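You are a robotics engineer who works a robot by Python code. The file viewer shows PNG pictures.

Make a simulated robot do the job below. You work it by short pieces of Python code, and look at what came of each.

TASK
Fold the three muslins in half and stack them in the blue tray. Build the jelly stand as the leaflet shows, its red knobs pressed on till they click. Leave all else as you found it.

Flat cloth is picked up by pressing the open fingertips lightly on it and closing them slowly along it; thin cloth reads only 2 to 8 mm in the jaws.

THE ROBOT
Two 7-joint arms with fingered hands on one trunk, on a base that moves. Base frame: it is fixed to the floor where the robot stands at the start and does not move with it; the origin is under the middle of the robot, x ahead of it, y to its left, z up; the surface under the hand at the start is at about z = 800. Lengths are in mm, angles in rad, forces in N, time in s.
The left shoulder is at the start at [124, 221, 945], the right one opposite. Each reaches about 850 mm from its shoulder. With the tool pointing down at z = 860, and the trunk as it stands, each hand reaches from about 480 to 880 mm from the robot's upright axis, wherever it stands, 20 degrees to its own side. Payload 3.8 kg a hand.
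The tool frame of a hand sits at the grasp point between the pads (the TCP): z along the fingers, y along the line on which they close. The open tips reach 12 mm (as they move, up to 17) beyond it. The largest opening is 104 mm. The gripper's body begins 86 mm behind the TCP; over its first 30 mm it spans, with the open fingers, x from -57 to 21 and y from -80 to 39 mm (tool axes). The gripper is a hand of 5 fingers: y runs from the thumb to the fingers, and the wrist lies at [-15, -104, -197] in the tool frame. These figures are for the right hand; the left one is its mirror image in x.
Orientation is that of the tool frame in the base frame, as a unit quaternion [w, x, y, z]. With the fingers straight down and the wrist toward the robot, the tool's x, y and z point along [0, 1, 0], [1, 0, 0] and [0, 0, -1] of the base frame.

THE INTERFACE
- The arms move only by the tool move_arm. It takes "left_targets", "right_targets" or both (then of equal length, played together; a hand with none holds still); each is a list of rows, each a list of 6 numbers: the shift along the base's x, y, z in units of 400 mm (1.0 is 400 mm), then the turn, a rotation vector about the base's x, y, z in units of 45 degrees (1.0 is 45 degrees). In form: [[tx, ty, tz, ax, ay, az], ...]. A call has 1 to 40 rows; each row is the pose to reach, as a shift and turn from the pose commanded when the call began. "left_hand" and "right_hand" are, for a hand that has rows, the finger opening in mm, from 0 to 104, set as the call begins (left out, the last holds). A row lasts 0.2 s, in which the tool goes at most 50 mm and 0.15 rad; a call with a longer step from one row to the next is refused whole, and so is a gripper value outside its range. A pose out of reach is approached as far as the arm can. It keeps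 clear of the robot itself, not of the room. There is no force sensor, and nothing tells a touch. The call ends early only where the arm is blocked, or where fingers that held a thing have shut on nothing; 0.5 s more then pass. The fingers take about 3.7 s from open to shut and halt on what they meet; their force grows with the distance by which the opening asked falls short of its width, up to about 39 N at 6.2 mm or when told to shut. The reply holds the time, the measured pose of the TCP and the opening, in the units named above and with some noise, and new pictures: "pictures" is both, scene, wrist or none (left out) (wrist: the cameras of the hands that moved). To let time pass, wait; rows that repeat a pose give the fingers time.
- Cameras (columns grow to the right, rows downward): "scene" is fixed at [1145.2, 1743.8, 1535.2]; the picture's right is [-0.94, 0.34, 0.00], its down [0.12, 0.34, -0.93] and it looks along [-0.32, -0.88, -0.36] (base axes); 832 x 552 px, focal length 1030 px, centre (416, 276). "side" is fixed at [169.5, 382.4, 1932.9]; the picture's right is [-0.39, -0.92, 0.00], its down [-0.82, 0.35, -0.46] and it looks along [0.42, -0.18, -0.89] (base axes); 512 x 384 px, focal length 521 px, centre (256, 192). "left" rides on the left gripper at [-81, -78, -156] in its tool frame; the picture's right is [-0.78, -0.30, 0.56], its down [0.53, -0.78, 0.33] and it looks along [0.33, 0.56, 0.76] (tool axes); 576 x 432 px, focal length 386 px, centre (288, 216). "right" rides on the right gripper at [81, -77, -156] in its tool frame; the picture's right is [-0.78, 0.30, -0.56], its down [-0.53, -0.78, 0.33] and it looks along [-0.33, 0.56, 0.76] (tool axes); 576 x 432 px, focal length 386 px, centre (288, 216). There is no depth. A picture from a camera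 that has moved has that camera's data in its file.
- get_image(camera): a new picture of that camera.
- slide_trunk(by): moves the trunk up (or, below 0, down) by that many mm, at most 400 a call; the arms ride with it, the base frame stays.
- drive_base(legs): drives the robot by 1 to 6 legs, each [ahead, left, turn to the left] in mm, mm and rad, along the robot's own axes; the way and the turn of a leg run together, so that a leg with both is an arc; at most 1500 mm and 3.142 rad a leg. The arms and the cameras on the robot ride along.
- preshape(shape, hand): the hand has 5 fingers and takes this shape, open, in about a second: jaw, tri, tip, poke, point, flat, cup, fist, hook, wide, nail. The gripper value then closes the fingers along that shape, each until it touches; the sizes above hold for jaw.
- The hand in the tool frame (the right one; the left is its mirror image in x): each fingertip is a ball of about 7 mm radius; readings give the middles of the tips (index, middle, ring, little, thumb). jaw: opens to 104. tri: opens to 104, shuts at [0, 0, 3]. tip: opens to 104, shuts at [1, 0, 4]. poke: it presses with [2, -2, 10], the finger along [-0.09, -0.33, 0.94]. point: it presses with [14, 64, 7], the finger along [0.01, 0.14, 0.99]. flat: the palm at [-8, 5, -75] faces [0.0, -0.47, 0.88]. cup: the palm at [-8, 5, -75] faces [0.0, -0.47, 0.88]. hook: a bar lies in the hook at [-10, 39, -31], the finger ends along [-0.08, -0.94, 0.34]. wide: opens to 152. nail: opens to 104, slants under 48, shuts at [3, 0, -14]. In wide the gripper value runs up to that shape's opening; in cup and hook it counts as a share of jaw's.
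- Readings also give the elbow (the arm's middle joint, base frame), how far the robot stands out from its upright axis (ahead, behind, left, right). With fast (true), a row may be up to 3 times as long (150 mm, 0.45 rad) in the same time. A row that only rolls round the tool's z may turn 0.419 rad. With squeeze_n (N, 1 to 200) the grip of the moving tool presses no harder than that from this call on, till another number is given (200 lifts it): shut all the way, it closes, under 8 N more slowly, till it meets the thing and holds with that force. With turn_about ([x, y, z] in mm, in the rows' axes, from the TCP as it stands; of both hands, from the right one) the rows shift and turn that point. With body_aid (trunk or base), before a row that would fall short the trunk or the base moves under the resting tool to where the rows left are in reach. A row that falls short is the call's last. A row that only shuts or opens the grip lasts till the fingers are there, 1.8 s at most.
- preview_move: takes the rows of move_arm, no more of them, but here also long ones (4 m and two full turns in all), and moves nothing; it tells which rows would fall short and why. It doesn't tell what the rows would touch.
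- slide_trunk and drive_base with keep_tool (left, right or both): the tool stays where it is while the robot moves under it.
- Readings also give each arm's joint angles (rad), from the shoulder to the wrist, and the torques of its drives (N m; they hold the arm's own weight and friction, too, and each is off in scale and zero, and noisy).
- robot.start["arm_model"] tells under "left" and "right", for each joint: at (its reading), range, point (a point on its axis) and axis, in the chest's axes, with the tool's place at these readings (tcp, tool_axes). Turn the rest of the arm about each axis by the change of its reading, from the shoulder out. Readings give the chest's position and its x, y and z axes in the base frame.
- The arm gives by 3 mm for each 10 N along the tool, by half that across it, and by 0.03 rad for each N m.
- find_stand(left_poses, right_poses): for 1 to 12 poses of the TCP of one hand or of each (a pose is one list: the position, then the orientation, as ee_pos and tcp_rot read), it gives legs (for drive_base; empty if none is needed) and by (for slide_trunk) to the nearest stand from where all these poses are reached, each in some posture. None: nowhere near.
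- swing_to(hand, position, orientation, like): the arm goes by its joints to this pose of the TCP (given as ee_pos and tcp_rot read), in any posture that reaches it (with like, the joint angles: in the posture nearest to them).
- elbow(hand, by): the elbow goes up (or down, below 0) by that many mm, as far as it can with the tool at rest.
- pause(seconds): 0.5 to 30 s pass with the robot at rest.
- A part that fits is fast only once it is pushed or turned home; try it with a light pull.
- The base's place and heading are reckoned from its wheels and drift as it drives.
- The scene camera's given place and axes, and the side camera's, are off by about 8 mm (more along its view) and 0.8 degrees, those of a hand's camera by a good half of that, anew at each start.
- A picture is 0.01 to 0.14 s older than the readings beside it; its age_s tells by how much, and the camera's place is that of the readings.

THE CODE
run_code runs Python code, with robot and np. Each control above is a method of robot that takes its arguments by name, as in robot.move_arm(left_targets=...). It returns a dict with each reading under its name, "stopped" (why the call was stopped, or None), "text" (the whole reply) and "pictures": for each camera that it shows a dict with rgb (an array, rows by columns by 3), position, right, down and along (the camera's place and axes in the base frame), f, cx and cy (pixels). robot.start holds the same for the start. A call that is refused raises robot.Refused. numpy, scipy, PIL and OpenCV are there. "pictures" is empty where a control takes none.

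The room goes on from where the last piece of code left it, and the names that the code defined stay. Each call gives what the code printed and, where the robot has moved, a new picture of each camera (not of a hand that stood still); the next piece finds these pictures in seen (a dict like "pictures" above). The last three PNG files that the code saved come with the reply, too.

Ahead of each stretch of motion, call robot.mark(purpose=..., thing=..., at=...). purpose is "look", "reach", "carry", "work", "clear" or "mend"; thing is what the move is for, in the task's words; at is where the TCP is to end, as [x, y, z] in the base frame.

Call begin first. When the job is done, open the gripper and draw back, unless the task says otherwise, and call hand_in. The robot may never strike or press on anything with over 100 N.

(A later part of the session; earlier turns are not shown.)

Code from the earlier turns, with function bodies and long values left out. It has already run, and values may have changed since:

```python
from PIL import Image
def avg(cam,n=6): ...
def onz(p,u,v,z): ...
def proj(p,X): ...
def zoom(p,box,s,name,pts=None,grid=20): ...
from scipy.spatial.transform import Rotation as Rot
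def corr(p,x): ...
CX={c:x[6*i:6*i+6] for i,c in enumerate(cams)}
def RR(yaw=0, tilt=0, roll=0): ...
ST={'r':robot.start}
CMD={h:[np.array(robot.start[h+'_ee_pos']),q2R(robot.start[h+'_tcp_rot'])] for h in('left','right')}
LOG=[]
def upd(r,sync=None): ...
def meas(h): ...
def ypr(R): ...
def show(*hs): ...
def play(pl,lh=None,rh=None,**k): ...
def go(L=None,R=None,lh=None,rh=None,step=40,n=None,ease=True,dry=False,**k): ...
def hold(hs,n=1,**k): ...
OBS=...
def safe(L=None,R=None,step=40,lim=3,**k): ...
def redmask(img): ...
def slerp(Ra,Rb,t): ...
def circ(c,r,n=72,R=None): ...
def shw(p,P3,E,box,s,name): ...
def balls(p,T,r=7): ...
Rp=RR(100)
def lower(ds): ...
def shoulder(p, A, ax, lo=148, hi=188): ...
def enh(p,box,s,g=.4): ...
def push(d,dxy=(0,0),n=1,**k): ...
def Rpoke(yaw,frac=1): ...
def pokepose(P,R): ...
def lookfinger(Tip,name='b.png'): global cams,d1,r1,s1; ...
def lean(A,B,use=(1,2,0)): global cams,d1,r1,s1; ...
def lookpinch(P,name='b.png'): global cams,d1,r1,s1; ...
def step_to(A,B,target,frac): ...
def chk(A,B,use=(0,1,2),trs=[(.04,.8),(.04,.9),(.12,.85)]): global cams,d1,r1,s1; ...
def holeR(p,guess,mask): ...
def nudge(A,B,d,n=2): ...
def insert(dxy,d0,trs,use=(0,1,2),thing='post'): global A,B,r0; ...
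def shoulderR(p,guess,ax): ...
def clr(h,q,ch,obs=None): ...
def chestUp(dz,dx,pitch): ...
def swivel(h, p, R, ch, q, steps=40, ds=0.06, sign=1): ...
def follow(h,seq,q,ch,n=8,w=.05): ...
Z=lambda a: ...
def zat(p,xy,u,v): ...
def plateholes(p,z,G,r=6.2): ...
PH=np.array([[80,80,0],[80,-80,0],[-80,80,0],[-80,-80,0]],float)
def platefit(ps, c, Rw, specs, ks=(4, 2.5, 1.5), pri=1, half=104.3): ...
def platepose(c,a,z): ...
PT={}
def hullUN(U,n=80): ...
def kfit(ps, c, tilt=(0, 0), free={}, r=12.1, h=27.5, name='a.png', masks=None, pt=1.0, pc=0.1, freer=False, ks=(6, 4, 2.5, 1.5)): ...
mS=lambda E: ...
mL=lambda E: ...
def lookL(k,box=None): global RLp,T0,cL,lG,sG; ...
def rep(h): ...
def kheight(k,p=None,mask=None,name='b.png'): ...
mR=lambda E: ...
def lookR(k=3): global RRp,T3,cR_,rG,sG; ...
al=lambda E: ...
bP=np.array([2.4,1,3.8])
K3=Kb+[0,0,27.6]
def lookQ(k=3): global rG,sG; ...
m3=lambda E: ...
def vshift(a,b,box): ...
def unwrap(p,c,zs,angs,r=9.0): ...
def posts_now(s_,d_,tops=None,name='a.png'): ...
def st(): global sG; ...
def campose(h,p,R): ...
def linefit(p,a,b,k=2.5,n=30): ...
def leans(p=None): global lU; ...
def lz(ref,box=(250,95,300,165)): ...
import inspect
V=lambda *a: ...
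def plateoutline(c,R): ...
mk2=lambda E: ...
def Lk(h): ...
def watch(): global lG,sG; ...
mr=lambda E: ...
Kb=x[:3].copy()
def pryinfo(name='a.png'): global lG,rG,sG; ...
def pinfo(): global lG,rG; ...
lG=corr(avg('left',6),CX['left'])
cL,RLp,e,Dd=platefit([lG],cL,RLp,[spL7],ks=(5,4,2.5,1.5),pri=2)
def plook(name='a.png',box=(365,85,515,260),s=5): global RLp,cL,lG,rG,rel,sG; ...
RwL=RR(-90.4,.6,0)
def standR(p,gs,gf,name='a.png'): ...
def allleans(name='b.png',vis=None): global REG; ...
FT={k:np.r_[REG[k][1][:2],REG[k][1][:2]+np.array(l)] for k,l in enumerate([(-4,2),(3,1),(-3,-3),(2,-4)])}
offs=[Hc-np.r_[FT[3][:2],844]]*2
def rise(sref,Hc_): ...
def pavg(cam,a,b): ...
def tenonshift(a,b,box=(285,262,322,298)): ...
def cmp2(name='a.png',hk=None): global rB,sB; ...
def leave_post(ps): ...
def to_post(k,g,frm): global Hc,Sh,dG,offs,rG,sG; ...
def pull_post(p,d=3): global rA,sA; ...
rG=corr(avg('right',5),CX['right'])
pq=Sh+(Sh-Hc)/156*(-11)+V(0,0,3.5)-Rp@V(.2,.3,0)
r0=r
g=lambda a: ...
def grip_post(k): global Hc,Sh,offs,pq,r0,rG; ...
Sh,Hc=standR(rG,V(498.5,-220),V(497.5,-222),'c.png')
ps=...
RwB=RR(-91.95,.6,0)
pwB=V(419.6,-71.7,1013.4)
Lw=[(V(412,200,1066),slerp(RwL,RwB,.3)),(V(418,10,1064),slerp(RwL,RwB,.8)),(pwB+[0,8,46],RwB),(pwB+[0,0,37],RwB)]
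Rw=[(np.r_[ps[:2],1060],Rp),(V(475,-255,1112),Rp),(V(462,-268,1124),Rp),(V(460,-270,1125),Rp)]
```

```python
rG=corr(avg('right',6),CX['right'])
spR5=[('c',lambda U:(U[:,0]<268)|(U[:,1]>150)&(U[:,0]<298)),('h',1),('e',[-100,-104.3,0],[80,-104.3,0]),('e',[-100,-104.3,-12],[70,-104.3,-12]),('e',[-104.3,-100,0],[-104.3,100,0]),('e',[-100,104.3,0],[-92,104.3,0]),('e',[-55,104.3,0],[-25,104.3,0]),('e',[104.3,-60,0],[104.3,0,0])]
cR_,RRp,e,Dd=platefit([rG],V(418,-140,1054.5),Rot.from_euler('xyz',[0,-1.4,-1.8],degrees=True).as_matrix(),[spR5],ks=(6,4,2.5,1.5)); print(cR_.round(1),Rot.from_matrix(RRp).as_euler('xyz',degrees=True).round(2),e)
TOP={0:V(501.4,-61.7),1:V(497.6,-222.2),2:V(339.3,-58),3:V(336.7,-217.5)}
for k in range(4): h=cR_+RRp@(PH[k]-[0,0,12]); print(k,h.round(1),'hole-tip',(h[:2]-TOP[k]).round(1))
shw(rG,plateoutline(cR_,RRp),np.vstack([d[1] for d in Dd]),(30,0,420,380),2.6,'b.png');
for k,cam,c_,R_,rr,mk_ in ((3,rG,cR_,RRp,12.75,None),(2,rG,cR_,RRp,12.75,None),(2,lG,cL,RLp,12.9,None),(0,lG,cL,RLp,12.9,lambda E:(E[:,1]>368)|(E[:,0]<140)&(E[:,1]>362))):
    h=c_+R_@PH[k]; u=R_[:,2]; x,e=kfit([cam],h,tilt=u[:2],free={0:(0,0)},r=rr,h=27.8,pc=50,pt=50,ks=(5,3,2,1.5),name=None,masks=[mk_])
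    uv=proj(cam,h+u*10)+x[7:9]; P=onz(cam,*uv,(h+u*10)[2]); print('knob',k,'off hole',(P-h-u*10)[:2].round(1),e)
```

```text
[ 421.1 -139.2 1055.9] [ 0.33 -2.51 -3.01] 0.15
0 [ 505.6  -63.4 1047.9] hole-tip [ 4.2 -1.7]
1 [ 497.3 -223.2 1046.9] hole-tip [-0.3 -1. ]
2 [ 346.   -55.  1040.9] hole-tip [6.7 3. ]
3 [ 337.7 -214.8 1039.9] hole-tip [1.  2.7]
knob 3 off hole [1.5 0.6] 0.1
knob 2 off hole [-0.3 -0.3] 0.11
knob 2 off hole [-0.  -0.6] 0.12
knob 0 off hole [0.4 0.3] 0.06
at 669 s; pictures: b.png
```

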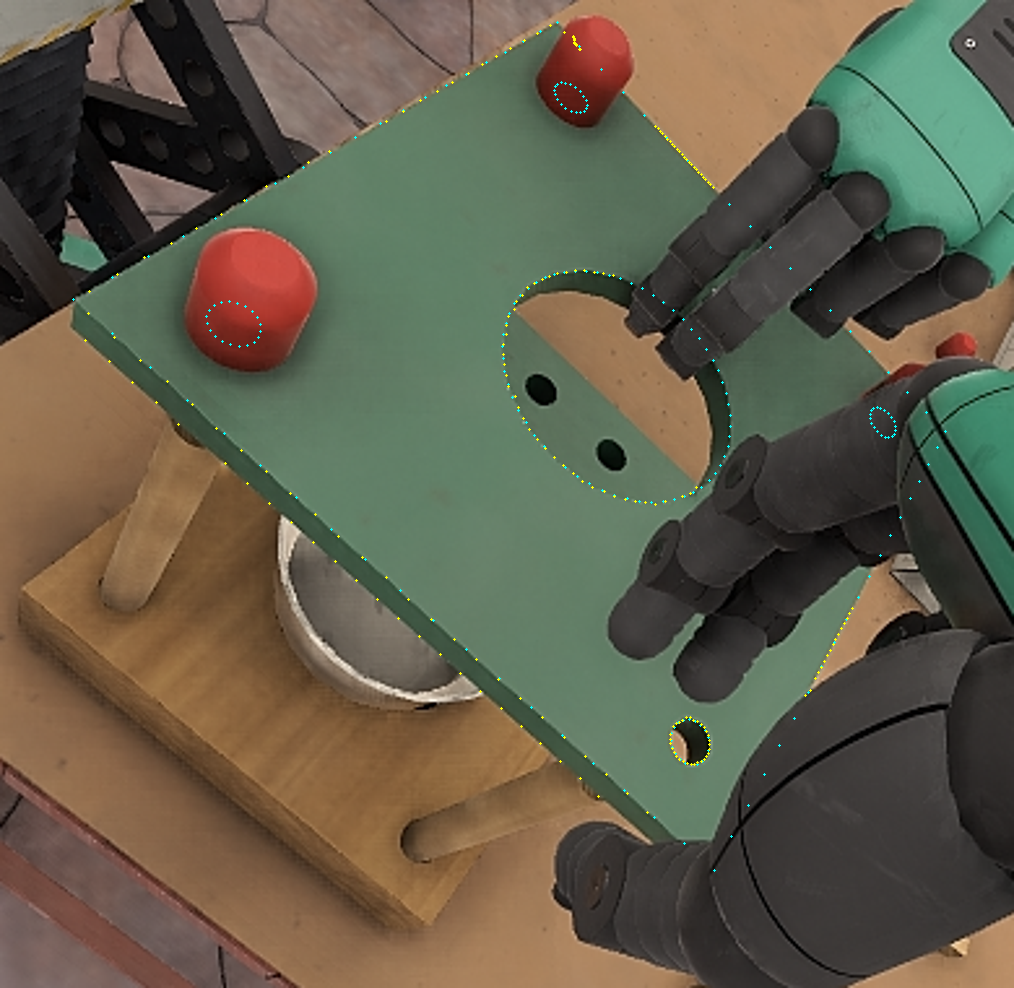

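```python
pc_,Rc=CMD['left']; dR=Rot.from_euler('yz',[1.3,.1],degrees=True).as_matrix(); Rlv=dR@Rc; plv=cL+dR@(pc_-cL)+V(-.1,-.4,0)
r0=ST['r']
robot.mark(purpose='carry',thing='jelly stand top plate',at=list(np.r_[plv[:2],1013]))
r=play({'left':[(plv+[0,0,-d],slerp(Rc,Rlv,min(1,d/4))) for d in (2,5,9,13,17,20)]}); rep('left'); plook()
```

```text
None left [ 419.5  -71.9 1030.6] dev [0.2 0.2 0.3] gap 50.6 F [ 0.2  0.  -0.1] [[-8.6, 35.8, 4.8], [9.1, 35.8, 3.7], [-1.4, -35.7, 3.3]]
plate [ 417.5 -144.5 1032.3] [-0.32  0.49 -1.54] 0.16 in tool [ 0.4 72.7 -0.5]
at 671 s; pictures: scene, left, side, a.png
```

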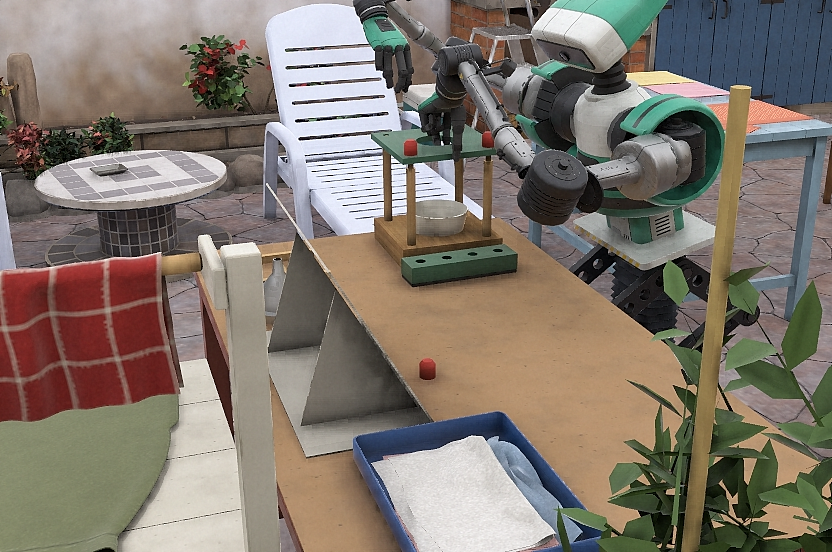

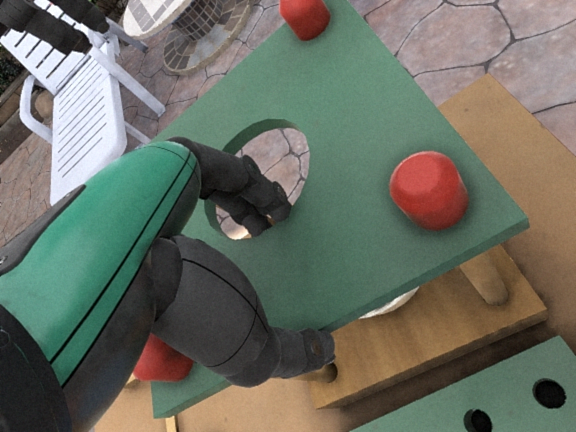

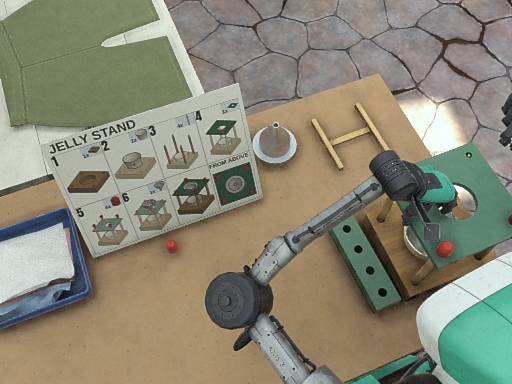

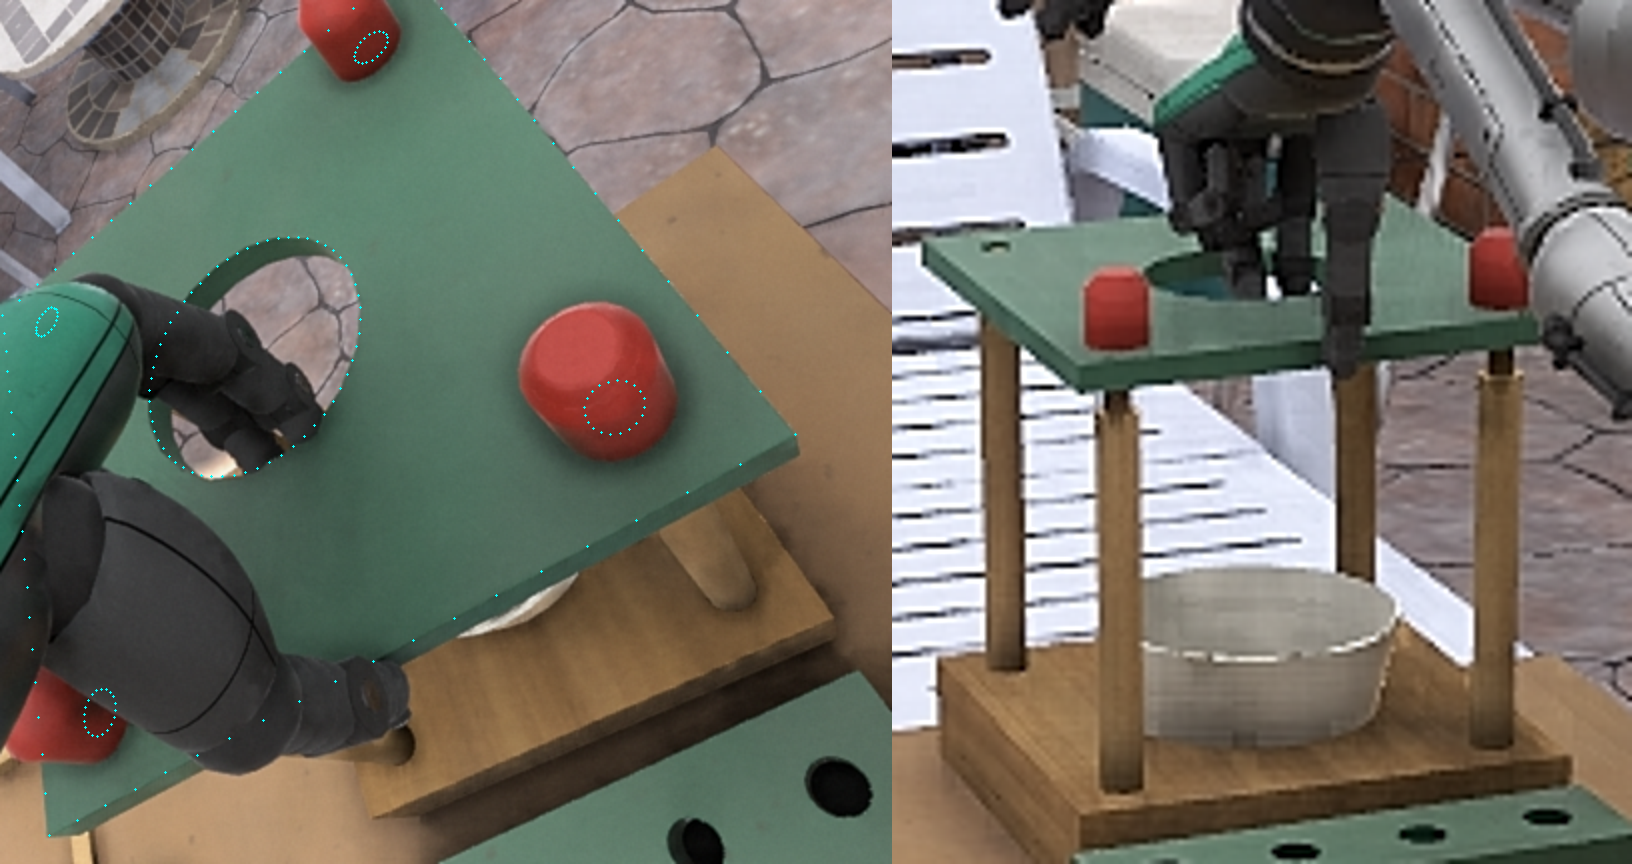

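```python
pc_,Rc=CMD['left']; dR=Rot.from_euler('yz',[-.4,-.3],degrees=True).as_matrix(); Rlv=dR@Rc; plv=cL+dR@(pc_-cL)+V(-.5,0,0)
r=play({'left':[(plv+[0,0,-d],slerp(Rc,Rlv,min(1,d/4))) for d in (2,4.5,7,9.5,12,14.5,16.5,17.3)]}); rep('left'); plook()
rG=corr(avg('right',6),CX['right']); zoom(rG,(30,0,420,380),2.6,'b.png',grid=0)
```

```text
None left [ 419.   -72.1 1014.4] dev [-0.2  0.   1.4] gap 50.0 F [0.3 0.2 1.7] [[-8.6, 35.8, 4.8], [9.1, 35.8, 3.7], [-0.9, -37.4, 3.1]]
plate [ 417.6 -144.5 1016.7] [-0.5   0.08 -1.18] 0.14 in tool [ 1.1 72.5 -0.9]
at 673 s; pictures: scene, left, side, a.png, b.png
```

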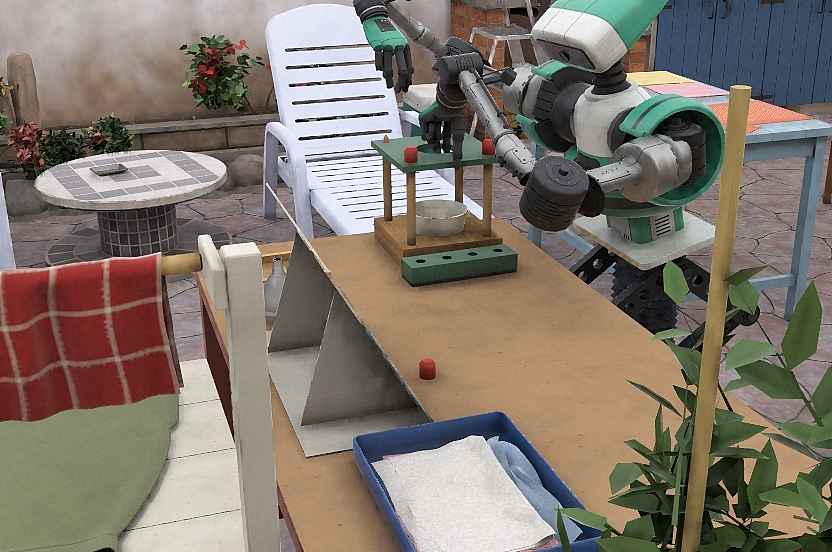

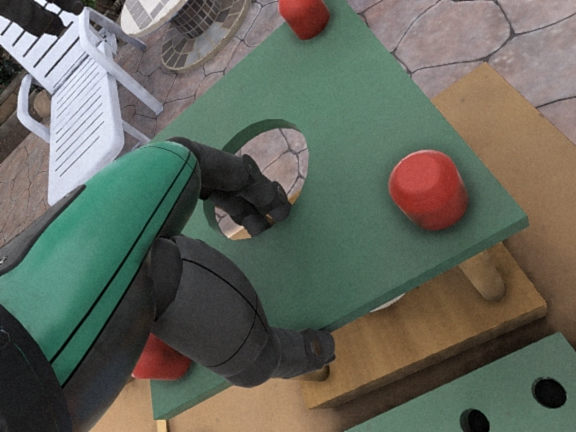

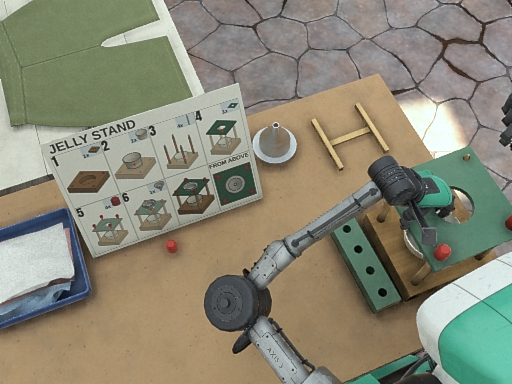

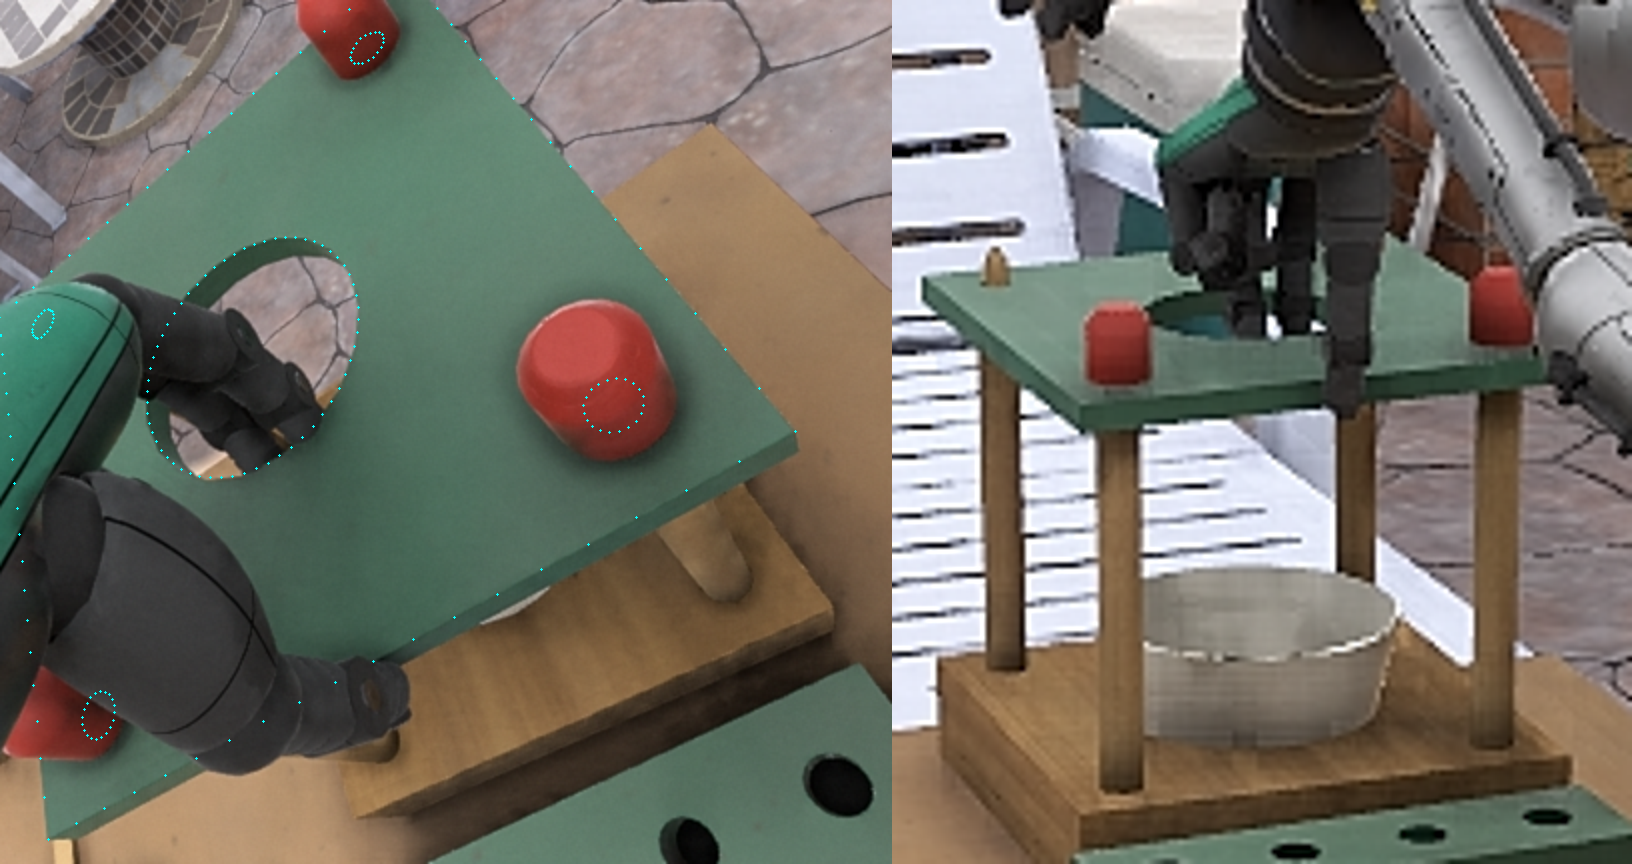

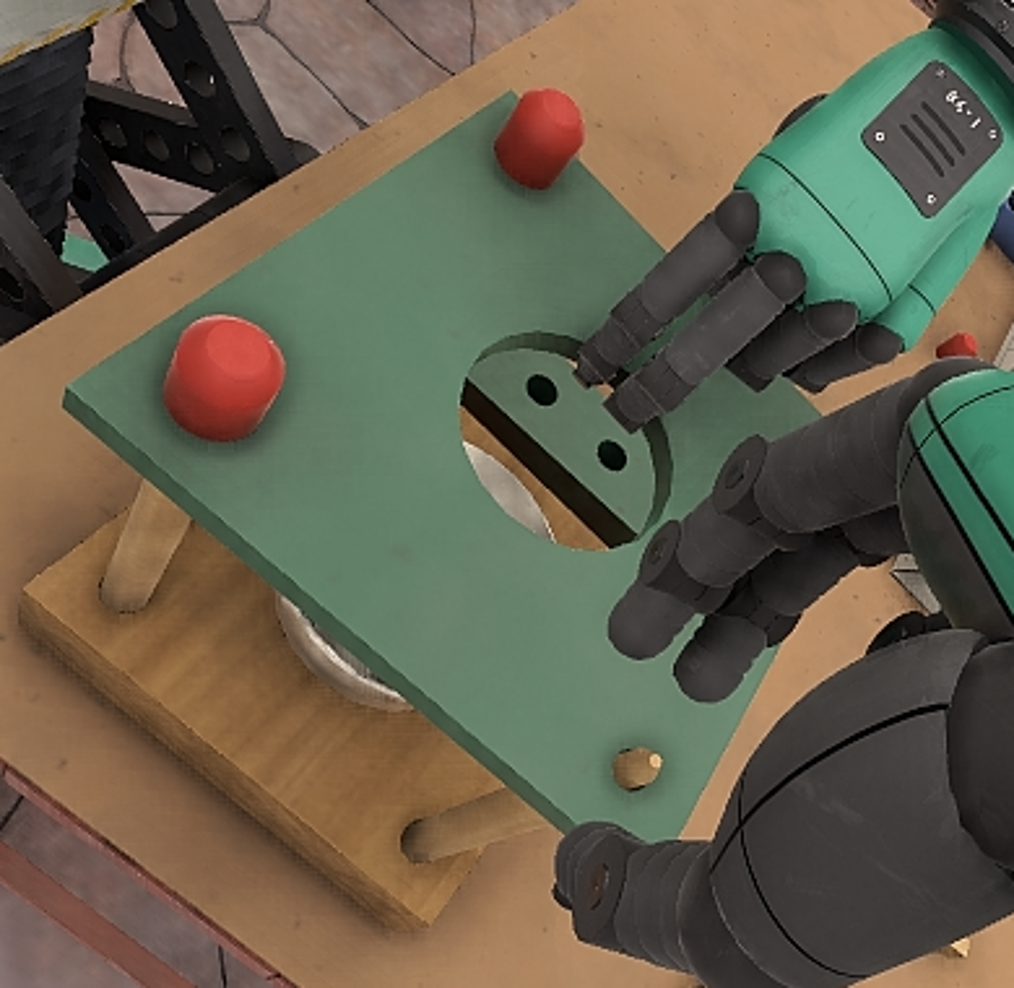

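```python
last=None
for h,s,g_,t in LOG:
    if h=='right' and s=='poke':
        k=tuple(t[0])
        if k!=last: print(t[0],t[4],t[1])
        last=k
print(ypr(Rpoke(100)),bP,K3,Kb,pq)
```

```text
[ 0. 13.  6.] [ 36.9  38.3 -30.8] [ -9.3  -3.7 -44.6]
[1.2 8.6 5.5] [ 12.5   2.  -41.2] [ -8.8  -3.4 -47.6]
[3.3 0.  3.7] [  5.9  -2.8 -41. ] [ -8.8  -3.4 -47.6]
[ 2.4 -0.1  2.4] [  5.9  -2.8 -41. ] [ -8.8  -3.4 -47.6]
[2.1 1.8 3.5] [  5.9  -2.8 -41. ] [ -8.8  -3.4 -47.6]
[ 3.3 -1.6  1.3] [  5.9  -2.8 -41. ] [ -8.8  -3.4 -47.6]
[2.2 0.6 3.3] [  5.9  -2.8 -41. ] [ -8.8  -3.4 -47.6]
[ 3.2 -1.9  2.9] [  5.9  -2.8 -41. ] [ -8.8  -3.4 -47.6]
[2.  0.4 3.2] [  5.9  -2.8 -41. ] [ -8.8  -3.4 -47.6]
[2.4 0.5 2.4] [  5.9  -2.8 -41. ] [ -8.8  -3.4 -47.6]
[ 2.9 -2.8  2. ] [  5.5  -3.8 -41.7] [ -8.8  -3.4 -47.6]
[1.9 3.9 3.5] [  9.1   0.2 -38.7] [ -9.2  -3.4 -44.2]
[ 1.8 -0.6  3.5] [  5.8  -3.1 -41.5] [ -9.6  -3.9 -46.3]
[1.8 4.4 3.6] [  5.8  -3.1 -41.5] [ -9.6  -3.9 -46.3]
[ 3.1 -2.5  2.2] [  5.8  -3.1 -41.5] [ -9.6  -3.9 -46.3]
[99.1 19.3  5.5] [2.4 1.  3.8] [ 340.54802786 -224.18343839 1047.6       ] [ 494.72003487  -66.71129785 1024.15722338] [ 499.50765347 -222.44345212  999.        ]
at 673 s; pictures: none, as the robot has not moved
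```

```python
robot.mark(purpose='clear',thing='jelly stand top plate',at=[419,-72,1062])
r=hold(['left'],3,lh=76); rep('left')
r=upd(robot.preshape(shape='poke',hand='right')); print(r['right_fingertips'])
OBS['plate']=(np.array([[419+a,-142+b,1012.] for a in np.linspace(-100,100,9) for b in np.linspace(-100,100,9)]),8)
OBS['knobs']=(np.array([[501,-63,1034.],[338,-219,1034.],[339,-60,1034.]]),14)
p0,Rc=CMD['left']; Rk1=RR(-62,2,2); Rq=Rpoke(100,.92)
def ball(P): return (np.array(P,float)-Rq@bP,Rq)
Lw=[(p0+[0,2,46],Rc),(V(470,60,1070),RR(-84,1,0)),(V(585,280,975),RR(-70,2,2)),(V(641,394,868),Rk1)]
Rw=[(V(440,-266,1122),slerp(Rp,Rq,.15)),(V(400,-250,1108),slerp(Rp,Rq,.5)),(V(355,-228,1090),Rq),ball(V(337,-218,1072))]
print(safe(Lw,Rw,step=38))
```

```text
None left [ 418.9  -72.3 1013.6] dev [-0.3 -0.2  0.6] gap 74.5 F [ 0.9 -0.2  3.8] [[-7.9, 45.0, 3.7], [8.0, 44.1, 3.3], [0.1, -45.3, 3.4]]
[[1.9, 3.5, 3.7], [-8.9, -2.9, -44.5], [-25.0, -7.4, -53.0], [-38.3, -9.7, -57.5], [10.8, -0.1, -38.8]]
clear {('left', 'leaflet'): (69, 'palm_o', 18), ('left', 'knobs'): (71, 'palm_o', 0)} ikerr {'left': np.float64(0.0), 'right': np.float64(0.0)} {'left': array([ 1.36,  1.06, -0.91,  1.22,  1.84, -1.35, -1.05]), 'right': array([ 1.96,  1.63, -1.22,  2.09,  2.74, -1.62, -0.95])}
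True
at 676 s; pictures: scene, right, left, side
```

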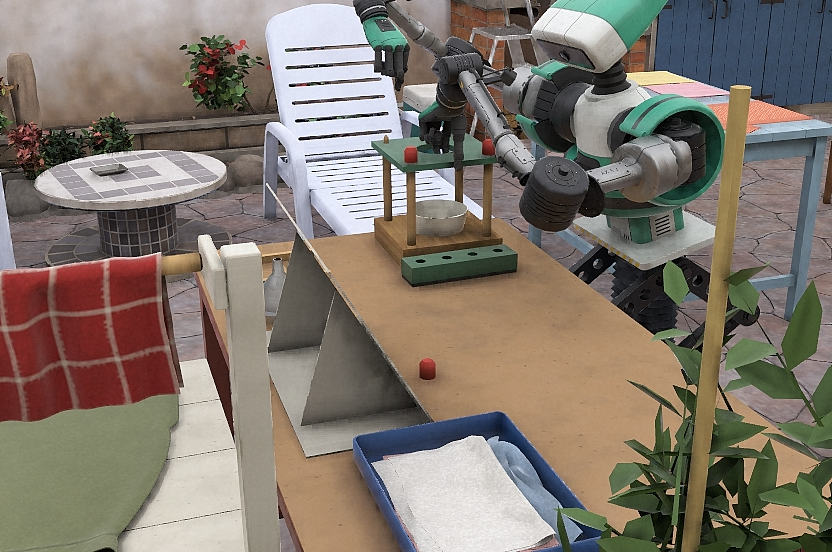

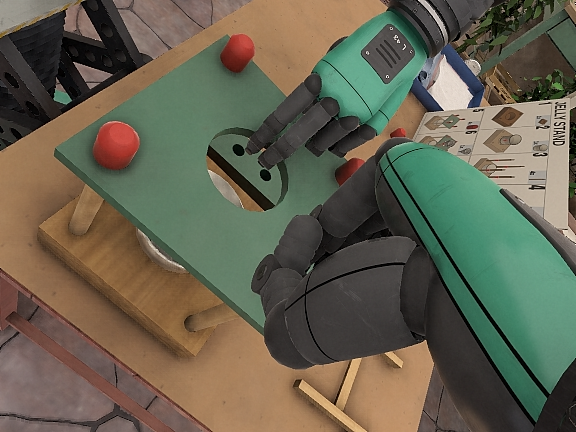

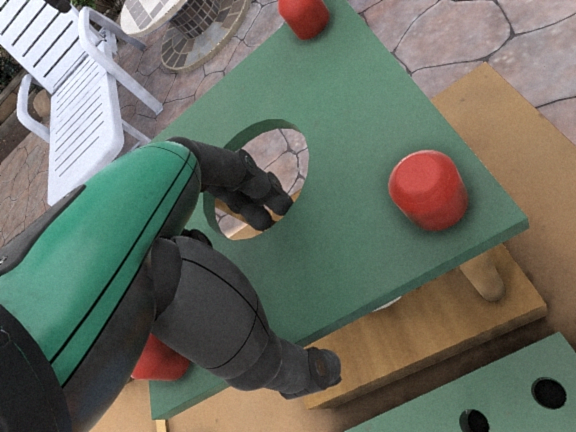

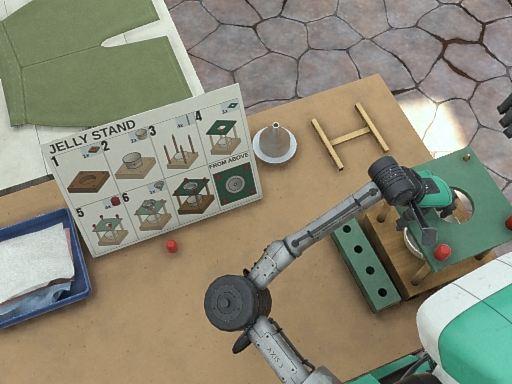

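```python
r=play({'left':[(p0+[0,0,d],Rc) for d in (8,24,44)]})
robot.mark(purpose='reach',thing='red knob',at=[641,394,868])
Lw=[(V(426,-60,1072),Rc)]+Lw[1:]
r=go(Lw,Rw,step=38,lh=44); show()
lG=corr(avg('left',6),CX['left']); rG=corr(avg('right',5),CX['right']); sG=corr(avg('scene',10),CX['scene'])
m=redmask(lG['rgb']) if False else None
zoom(lG,(200,180,420,380),4,'b.png',grid=20)
```

```text
left [640.7 393.9 868.6] ypr [-62.1   2.3   1.7] gap 42.2 dev [-0.3 -0.1  0.6] q [1.292, 1.035, -0.794, 1.22, 1.787, -1.393, -1.04] tq [11.14, 3.61, 11.18, 2.98, 0.75, 0.26, 0.0] elbow [272.1, 484.1, 1005.1]
right [ 339.4 -220.  1075.5] ypr [99.2 17.6  5. ] gap 0.0 dev [-0.6 -0.4  0.4] q [1.967, 1.63, -1.216, 2.089, 2.74, -1.62, -0.949] tq [5.24, -1.48, 5.74, -1.53, 0.8, 0.43, -0.21] elbow [128.1, -493.0, 1080.9]
base [39.7, 20.1, 0.001] chest [79.1, 21.6, 1078.7] t 681.3
at 681 s; pictures: scene, right, left, side, b.png
```

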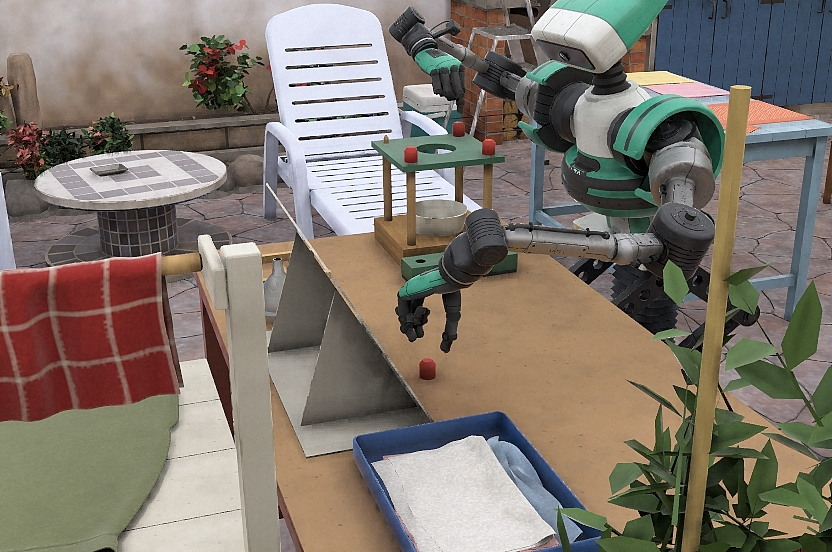

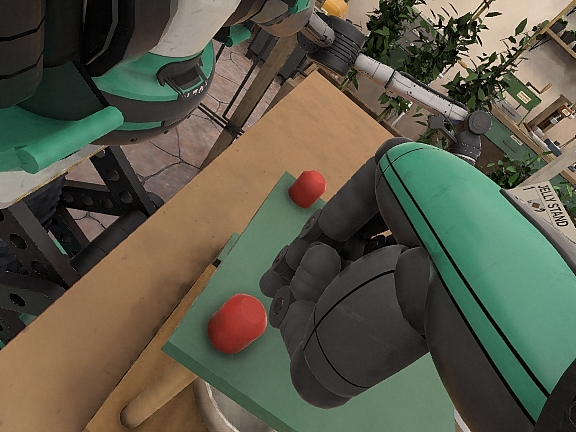

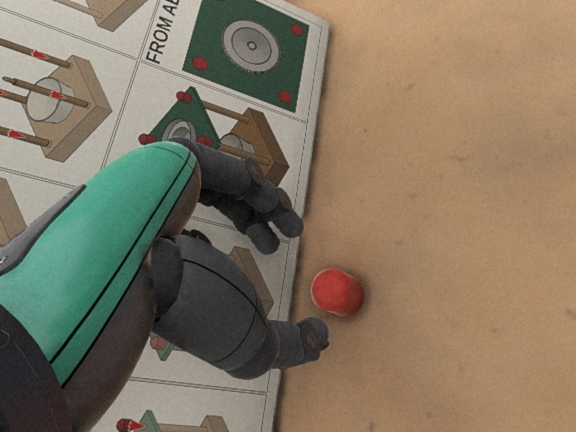

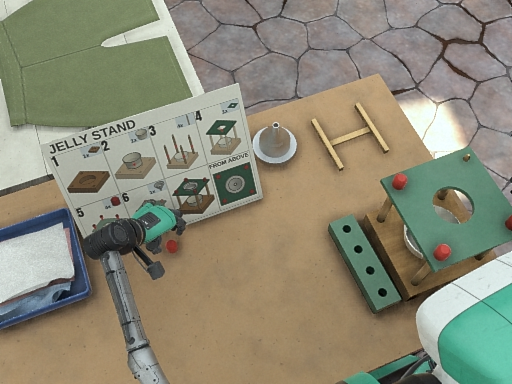

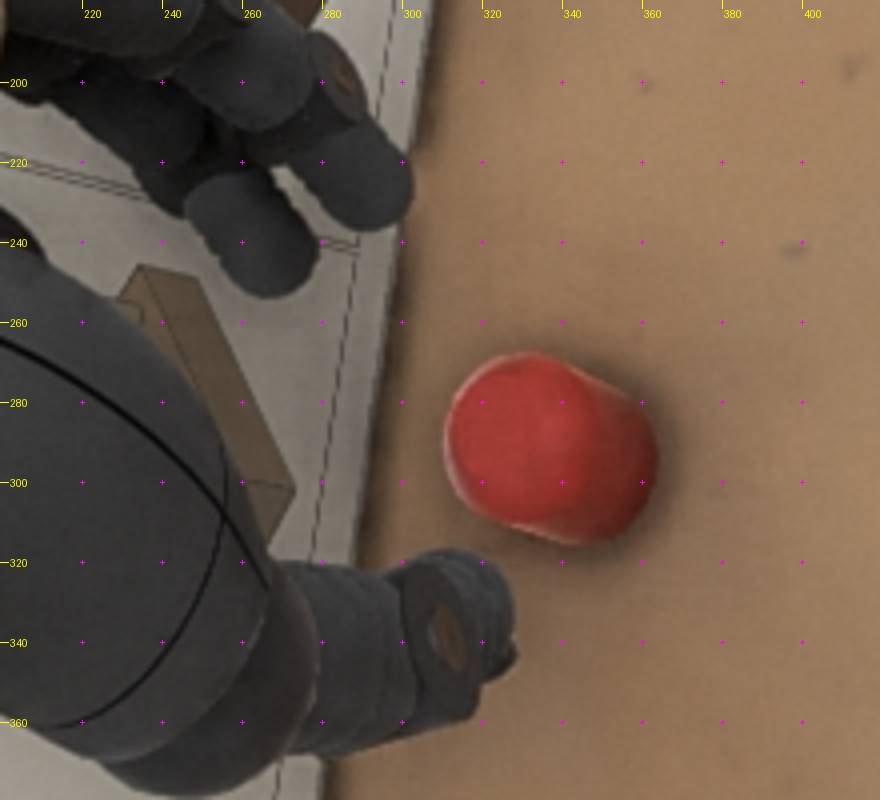

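```python
xk,e=kfit([lG],onz(lG,346,295,804),r=12.9,h=28,pc=.03,pt=30,ks=(6,4,2.5,1.5),name='b.png'); print(xk.round(2),e)
print('with z=804', onz(lG,*proj(lG,xk[:3]+[0,0,14]),818).round(1))
spR6=[('e',[-104.3,-100,0],[-104.3,100,0]),('e',[-100,-104.3,0],[-10,-104.3,0]),('e',[-100,-104.3,-12],[-10,-104.3,-12]),('e',[-100,104.3,0],[-90,104.3,0]),('e',[104.3,-50,0],[104.3,-10,0])]
cR_,RRp,e,Dd=platefit([rG],V(419,-141,1019),Z(-1.5),[spR6],ks=(6,4,2.5,1.5),pri=4); T3=cR_+RRp@PH[3]; print(cR_.round(1),Rot.from_matrix(RRp).as_euler('xyz',degrees=True).round(2),e,T3.round(1))
x3,e=kfit([rG],T3+[0,0,2],r=12.75,h=27.8,pc=.05,pt=.3,ks=(6,4,2.5,1.5),masks=[lambda E:E[:,0]<263]); print(x3.round(2),e)
def khs(name='c.png',ks_=(0,2,3)):
    global sG
    sG=corr(avg('scene',10),CX['scene']); out={}
    for k in ks_: out[k]=kheight(k,mask=al,name=None)
    zoom(sG,(365,108,515,178),10,name,grid=0); return out
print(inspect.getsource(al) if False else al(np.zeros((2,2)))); kh0=khs()
```

```text
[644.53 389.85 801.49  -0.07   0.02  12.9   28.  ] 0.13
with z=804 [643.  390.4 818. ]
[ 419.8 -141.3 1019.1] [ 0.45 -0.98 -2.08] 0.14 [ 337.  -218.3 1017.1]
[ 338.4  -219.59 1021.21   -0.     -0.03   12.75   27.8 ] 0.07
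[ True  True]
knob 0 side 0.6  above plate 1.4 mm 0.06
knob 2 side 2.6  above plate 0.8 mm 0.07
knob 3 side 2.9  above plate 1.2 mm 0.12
at 681 s; pictures: b.png, a.png, c.png
```

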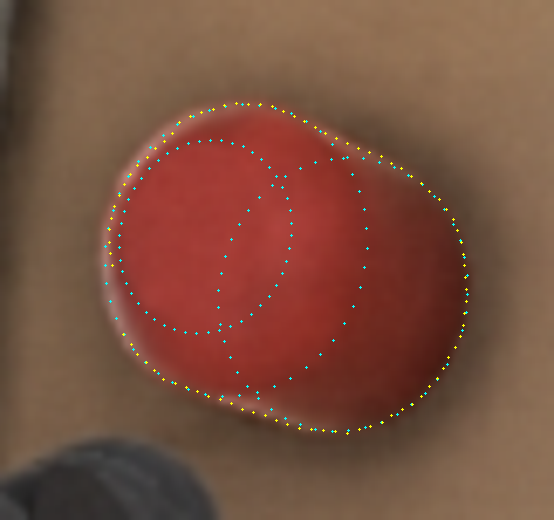

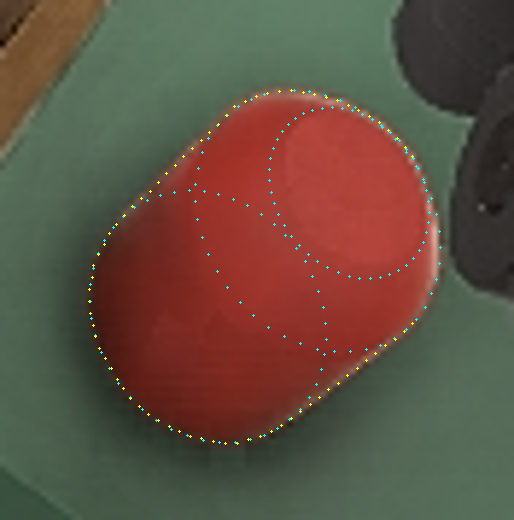

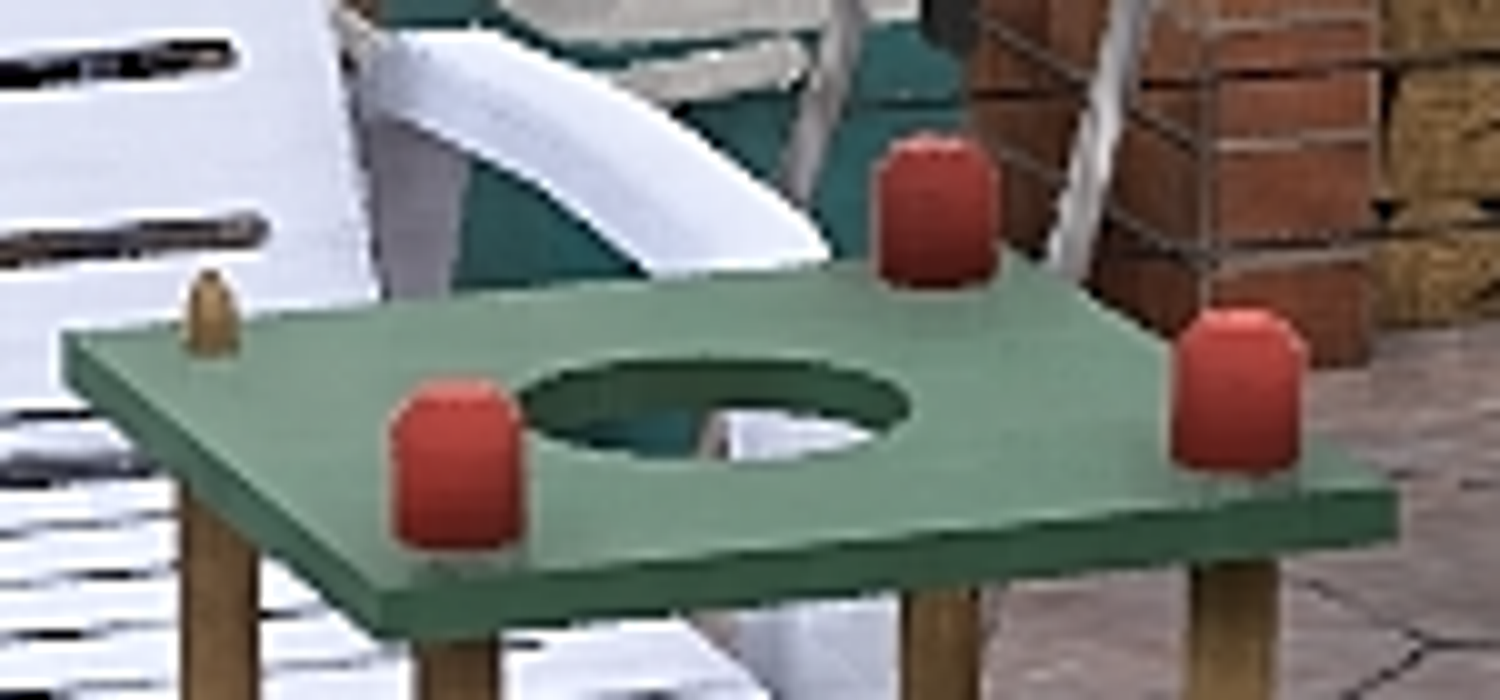

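```python
pk=V(643.4,390.3,820.3)-Rk1@V(.3,-1,0)*[1,1,0]
robot.mark(purpose='reach',thing='red knob',at=list(pk))
K3=V(337.9,-220,1049)
r=go([(pk+[0,0,24],Rk1),(pk,Rk1)],[ball(K3+[0,0,17]),ball(K3+[0,0,10.5])],n=6,lh=38); r0=r; show()
lG=corr(avg('left',6),CX['left']); pm,Rm=meas('left')
xk,e=kfit([lG],V(643.4,390.3,803.5),r=12.9,h=28,pc=.05,pt=30,ks=(6,4,2.5,1.5),name='b.png'); print(xk.round(2),e,'in tool',(Rm.T@(xk[:3]+[0,0,13]-pm)).round(1))
def lookQ2(k,K):
    global rG,sG
    rG=corr(avg('right',4),CX['right']); sG=corr(avg('scene',10),CX['scene']); p0,R=meas('right'); T=np.array(ST['r']['right_fingertips'])@R.T+p0; print('ball-top',(T[0]-K).round(1))
    a=shw(rG,balls(rG,T[[0]])+[circ(K,8.3,24),circ(K-[0,0,27.8],12.75,36)],None,(205,240,325,360),5.8,None)
    u,v=proj(sG,np.r_[PT[k][:2],1040]); b=Image.fromarray(sG['rgb']).crop((int(u)-20,int(v)-24,int(u)+20,int(v)+20)).resize((636,700),Image.BICUBIC)
    o=Image.new('RGB',(1400,700)); o.paste(a,(0,0)); o.paste(b,(760,0)); o.save('a.png')
lookQ2(3,K3)
```

```text
left [642.9 389.2 820.8] ypr [-62.    2.3   1.7] gap 35.3 dev [-0.7 -0.1  0.5] q [1.204, 1.012, -0.796, 1.204, 1.78, -1.312, -1.091] tq [11.46, 3.98, 11.27, 3.37, 0.79, 0.17, 0.05] elbow [270.0, 480.1, 989.1]
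right [ 340.2 -222.2 1063. ] ypr [99.2 17.6  5. ] gap 0.0 dev [-0.7 -0.6  0.4] q [1.946, 1.651, -1.234, 2.103, 2.726, -1.609, -0.986] tq [4.73, -1.05, 5.83, -1.48, 0.75, 0.53, -0.23] elbow [123.0, -492.9, 1080.2]
base [39.7, 20.1, 0.001] chest [79.1, 21.6, 1078.7] t 682.9
[644.43 389.84 802.04  -0.04   0.    12.9   28.  ] 0.23 in tool [ 1.5 -0.1  5.8]
ball-top [ 0.6 -1.5 12. ]
at 683 s; pictures: scene, right, left, side, b.png, a.png
```

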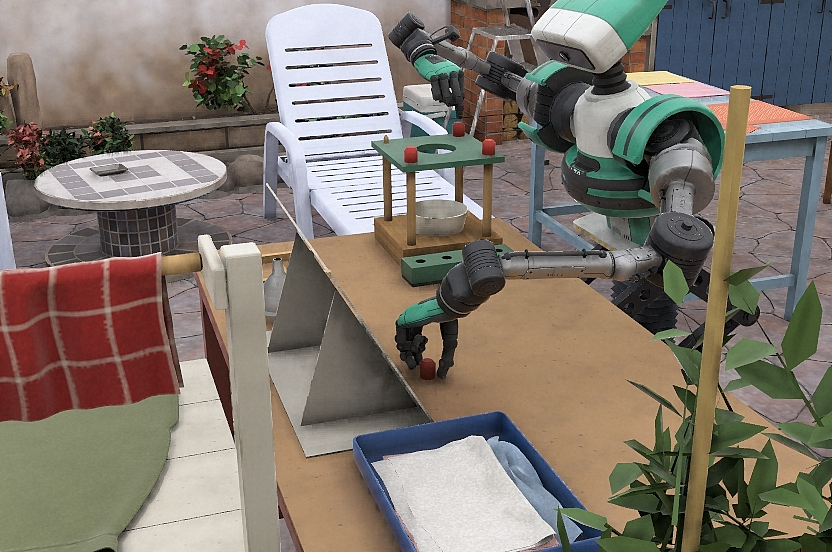

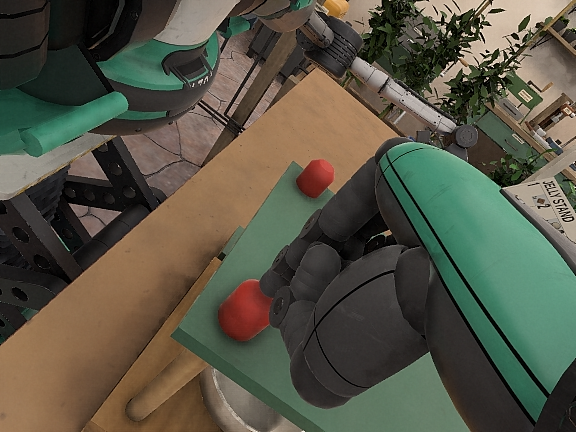

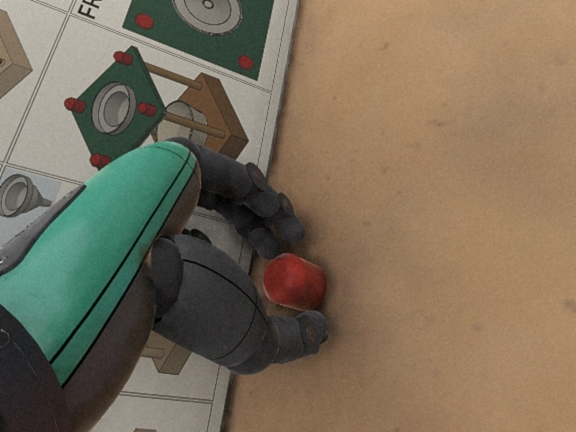

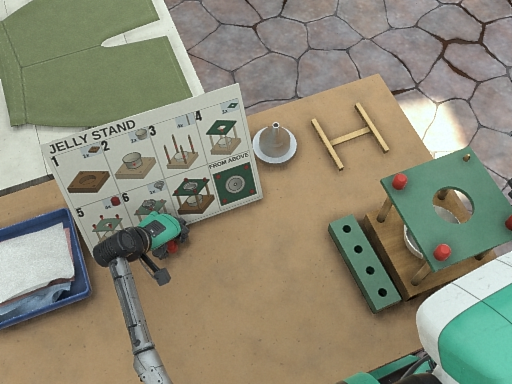

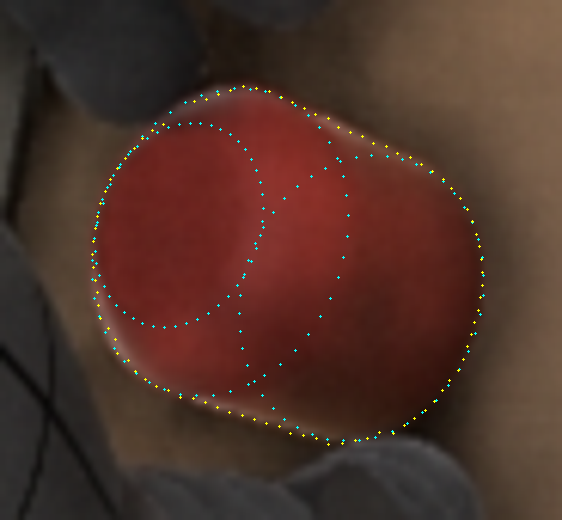

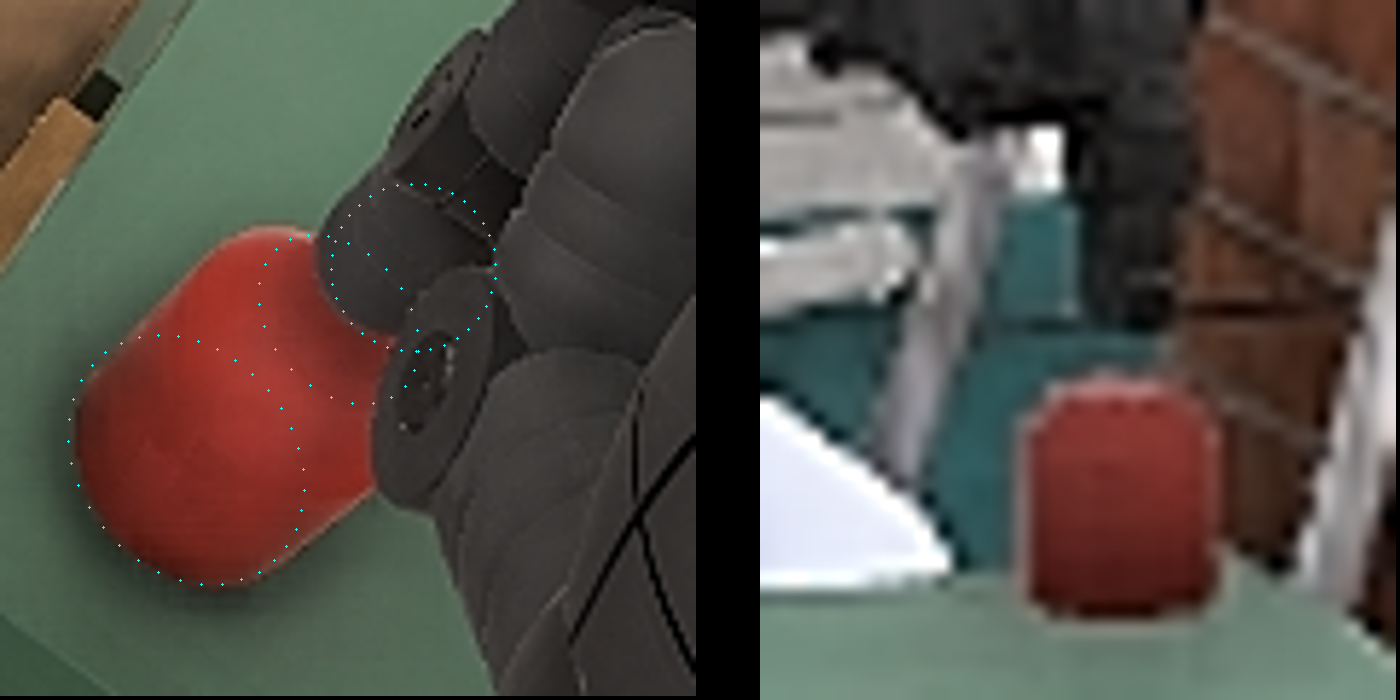

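```python
r=play({'left':[(pk+[.6,.3,-.3],Rk1)]*3},lh=0,squeeze_n=14); rep('left')
Rk2=RR(-95,2,2); T1L=V(417.6,-144.5,1017)+Z(-1.2)@PH[1]; print(T1L)
Lw=[(pk+[-4,-2,50],Rk1),(V(590,260,990),RR(-72,2,2)),(V(530,20,1095),RR(-88,2,2)),(V(500,-190,1085),Rk2),(np.r_[T1L[:2],1060],Rk2)]
print(safe(Lw,None,step=38))
```

```text
None left [643.5 390.  820.6] dev [-0.7  0.4  0.6] gap 16.4 F [-0.2 -0.2  0. ] [[-7.6, 12.4, 4.0], [8.0, 14.8, 4.5], [-0.3, -18.1, 3.2]]
[ 495.90706109 -226.15784827 1017.        ]
clear {('left', 'leaflet'): (50, 'palm_o', 0), 'LR': (52, 'palm_i', 'palm_o', 20)} ikerr {'left': np.float64(0.0)} {'left': array([ 1.97, -0.19, -1.17,  1.05,  1.76, -1.33, -0.39])}
True
at 685 s; pictures: scene, left, side
```

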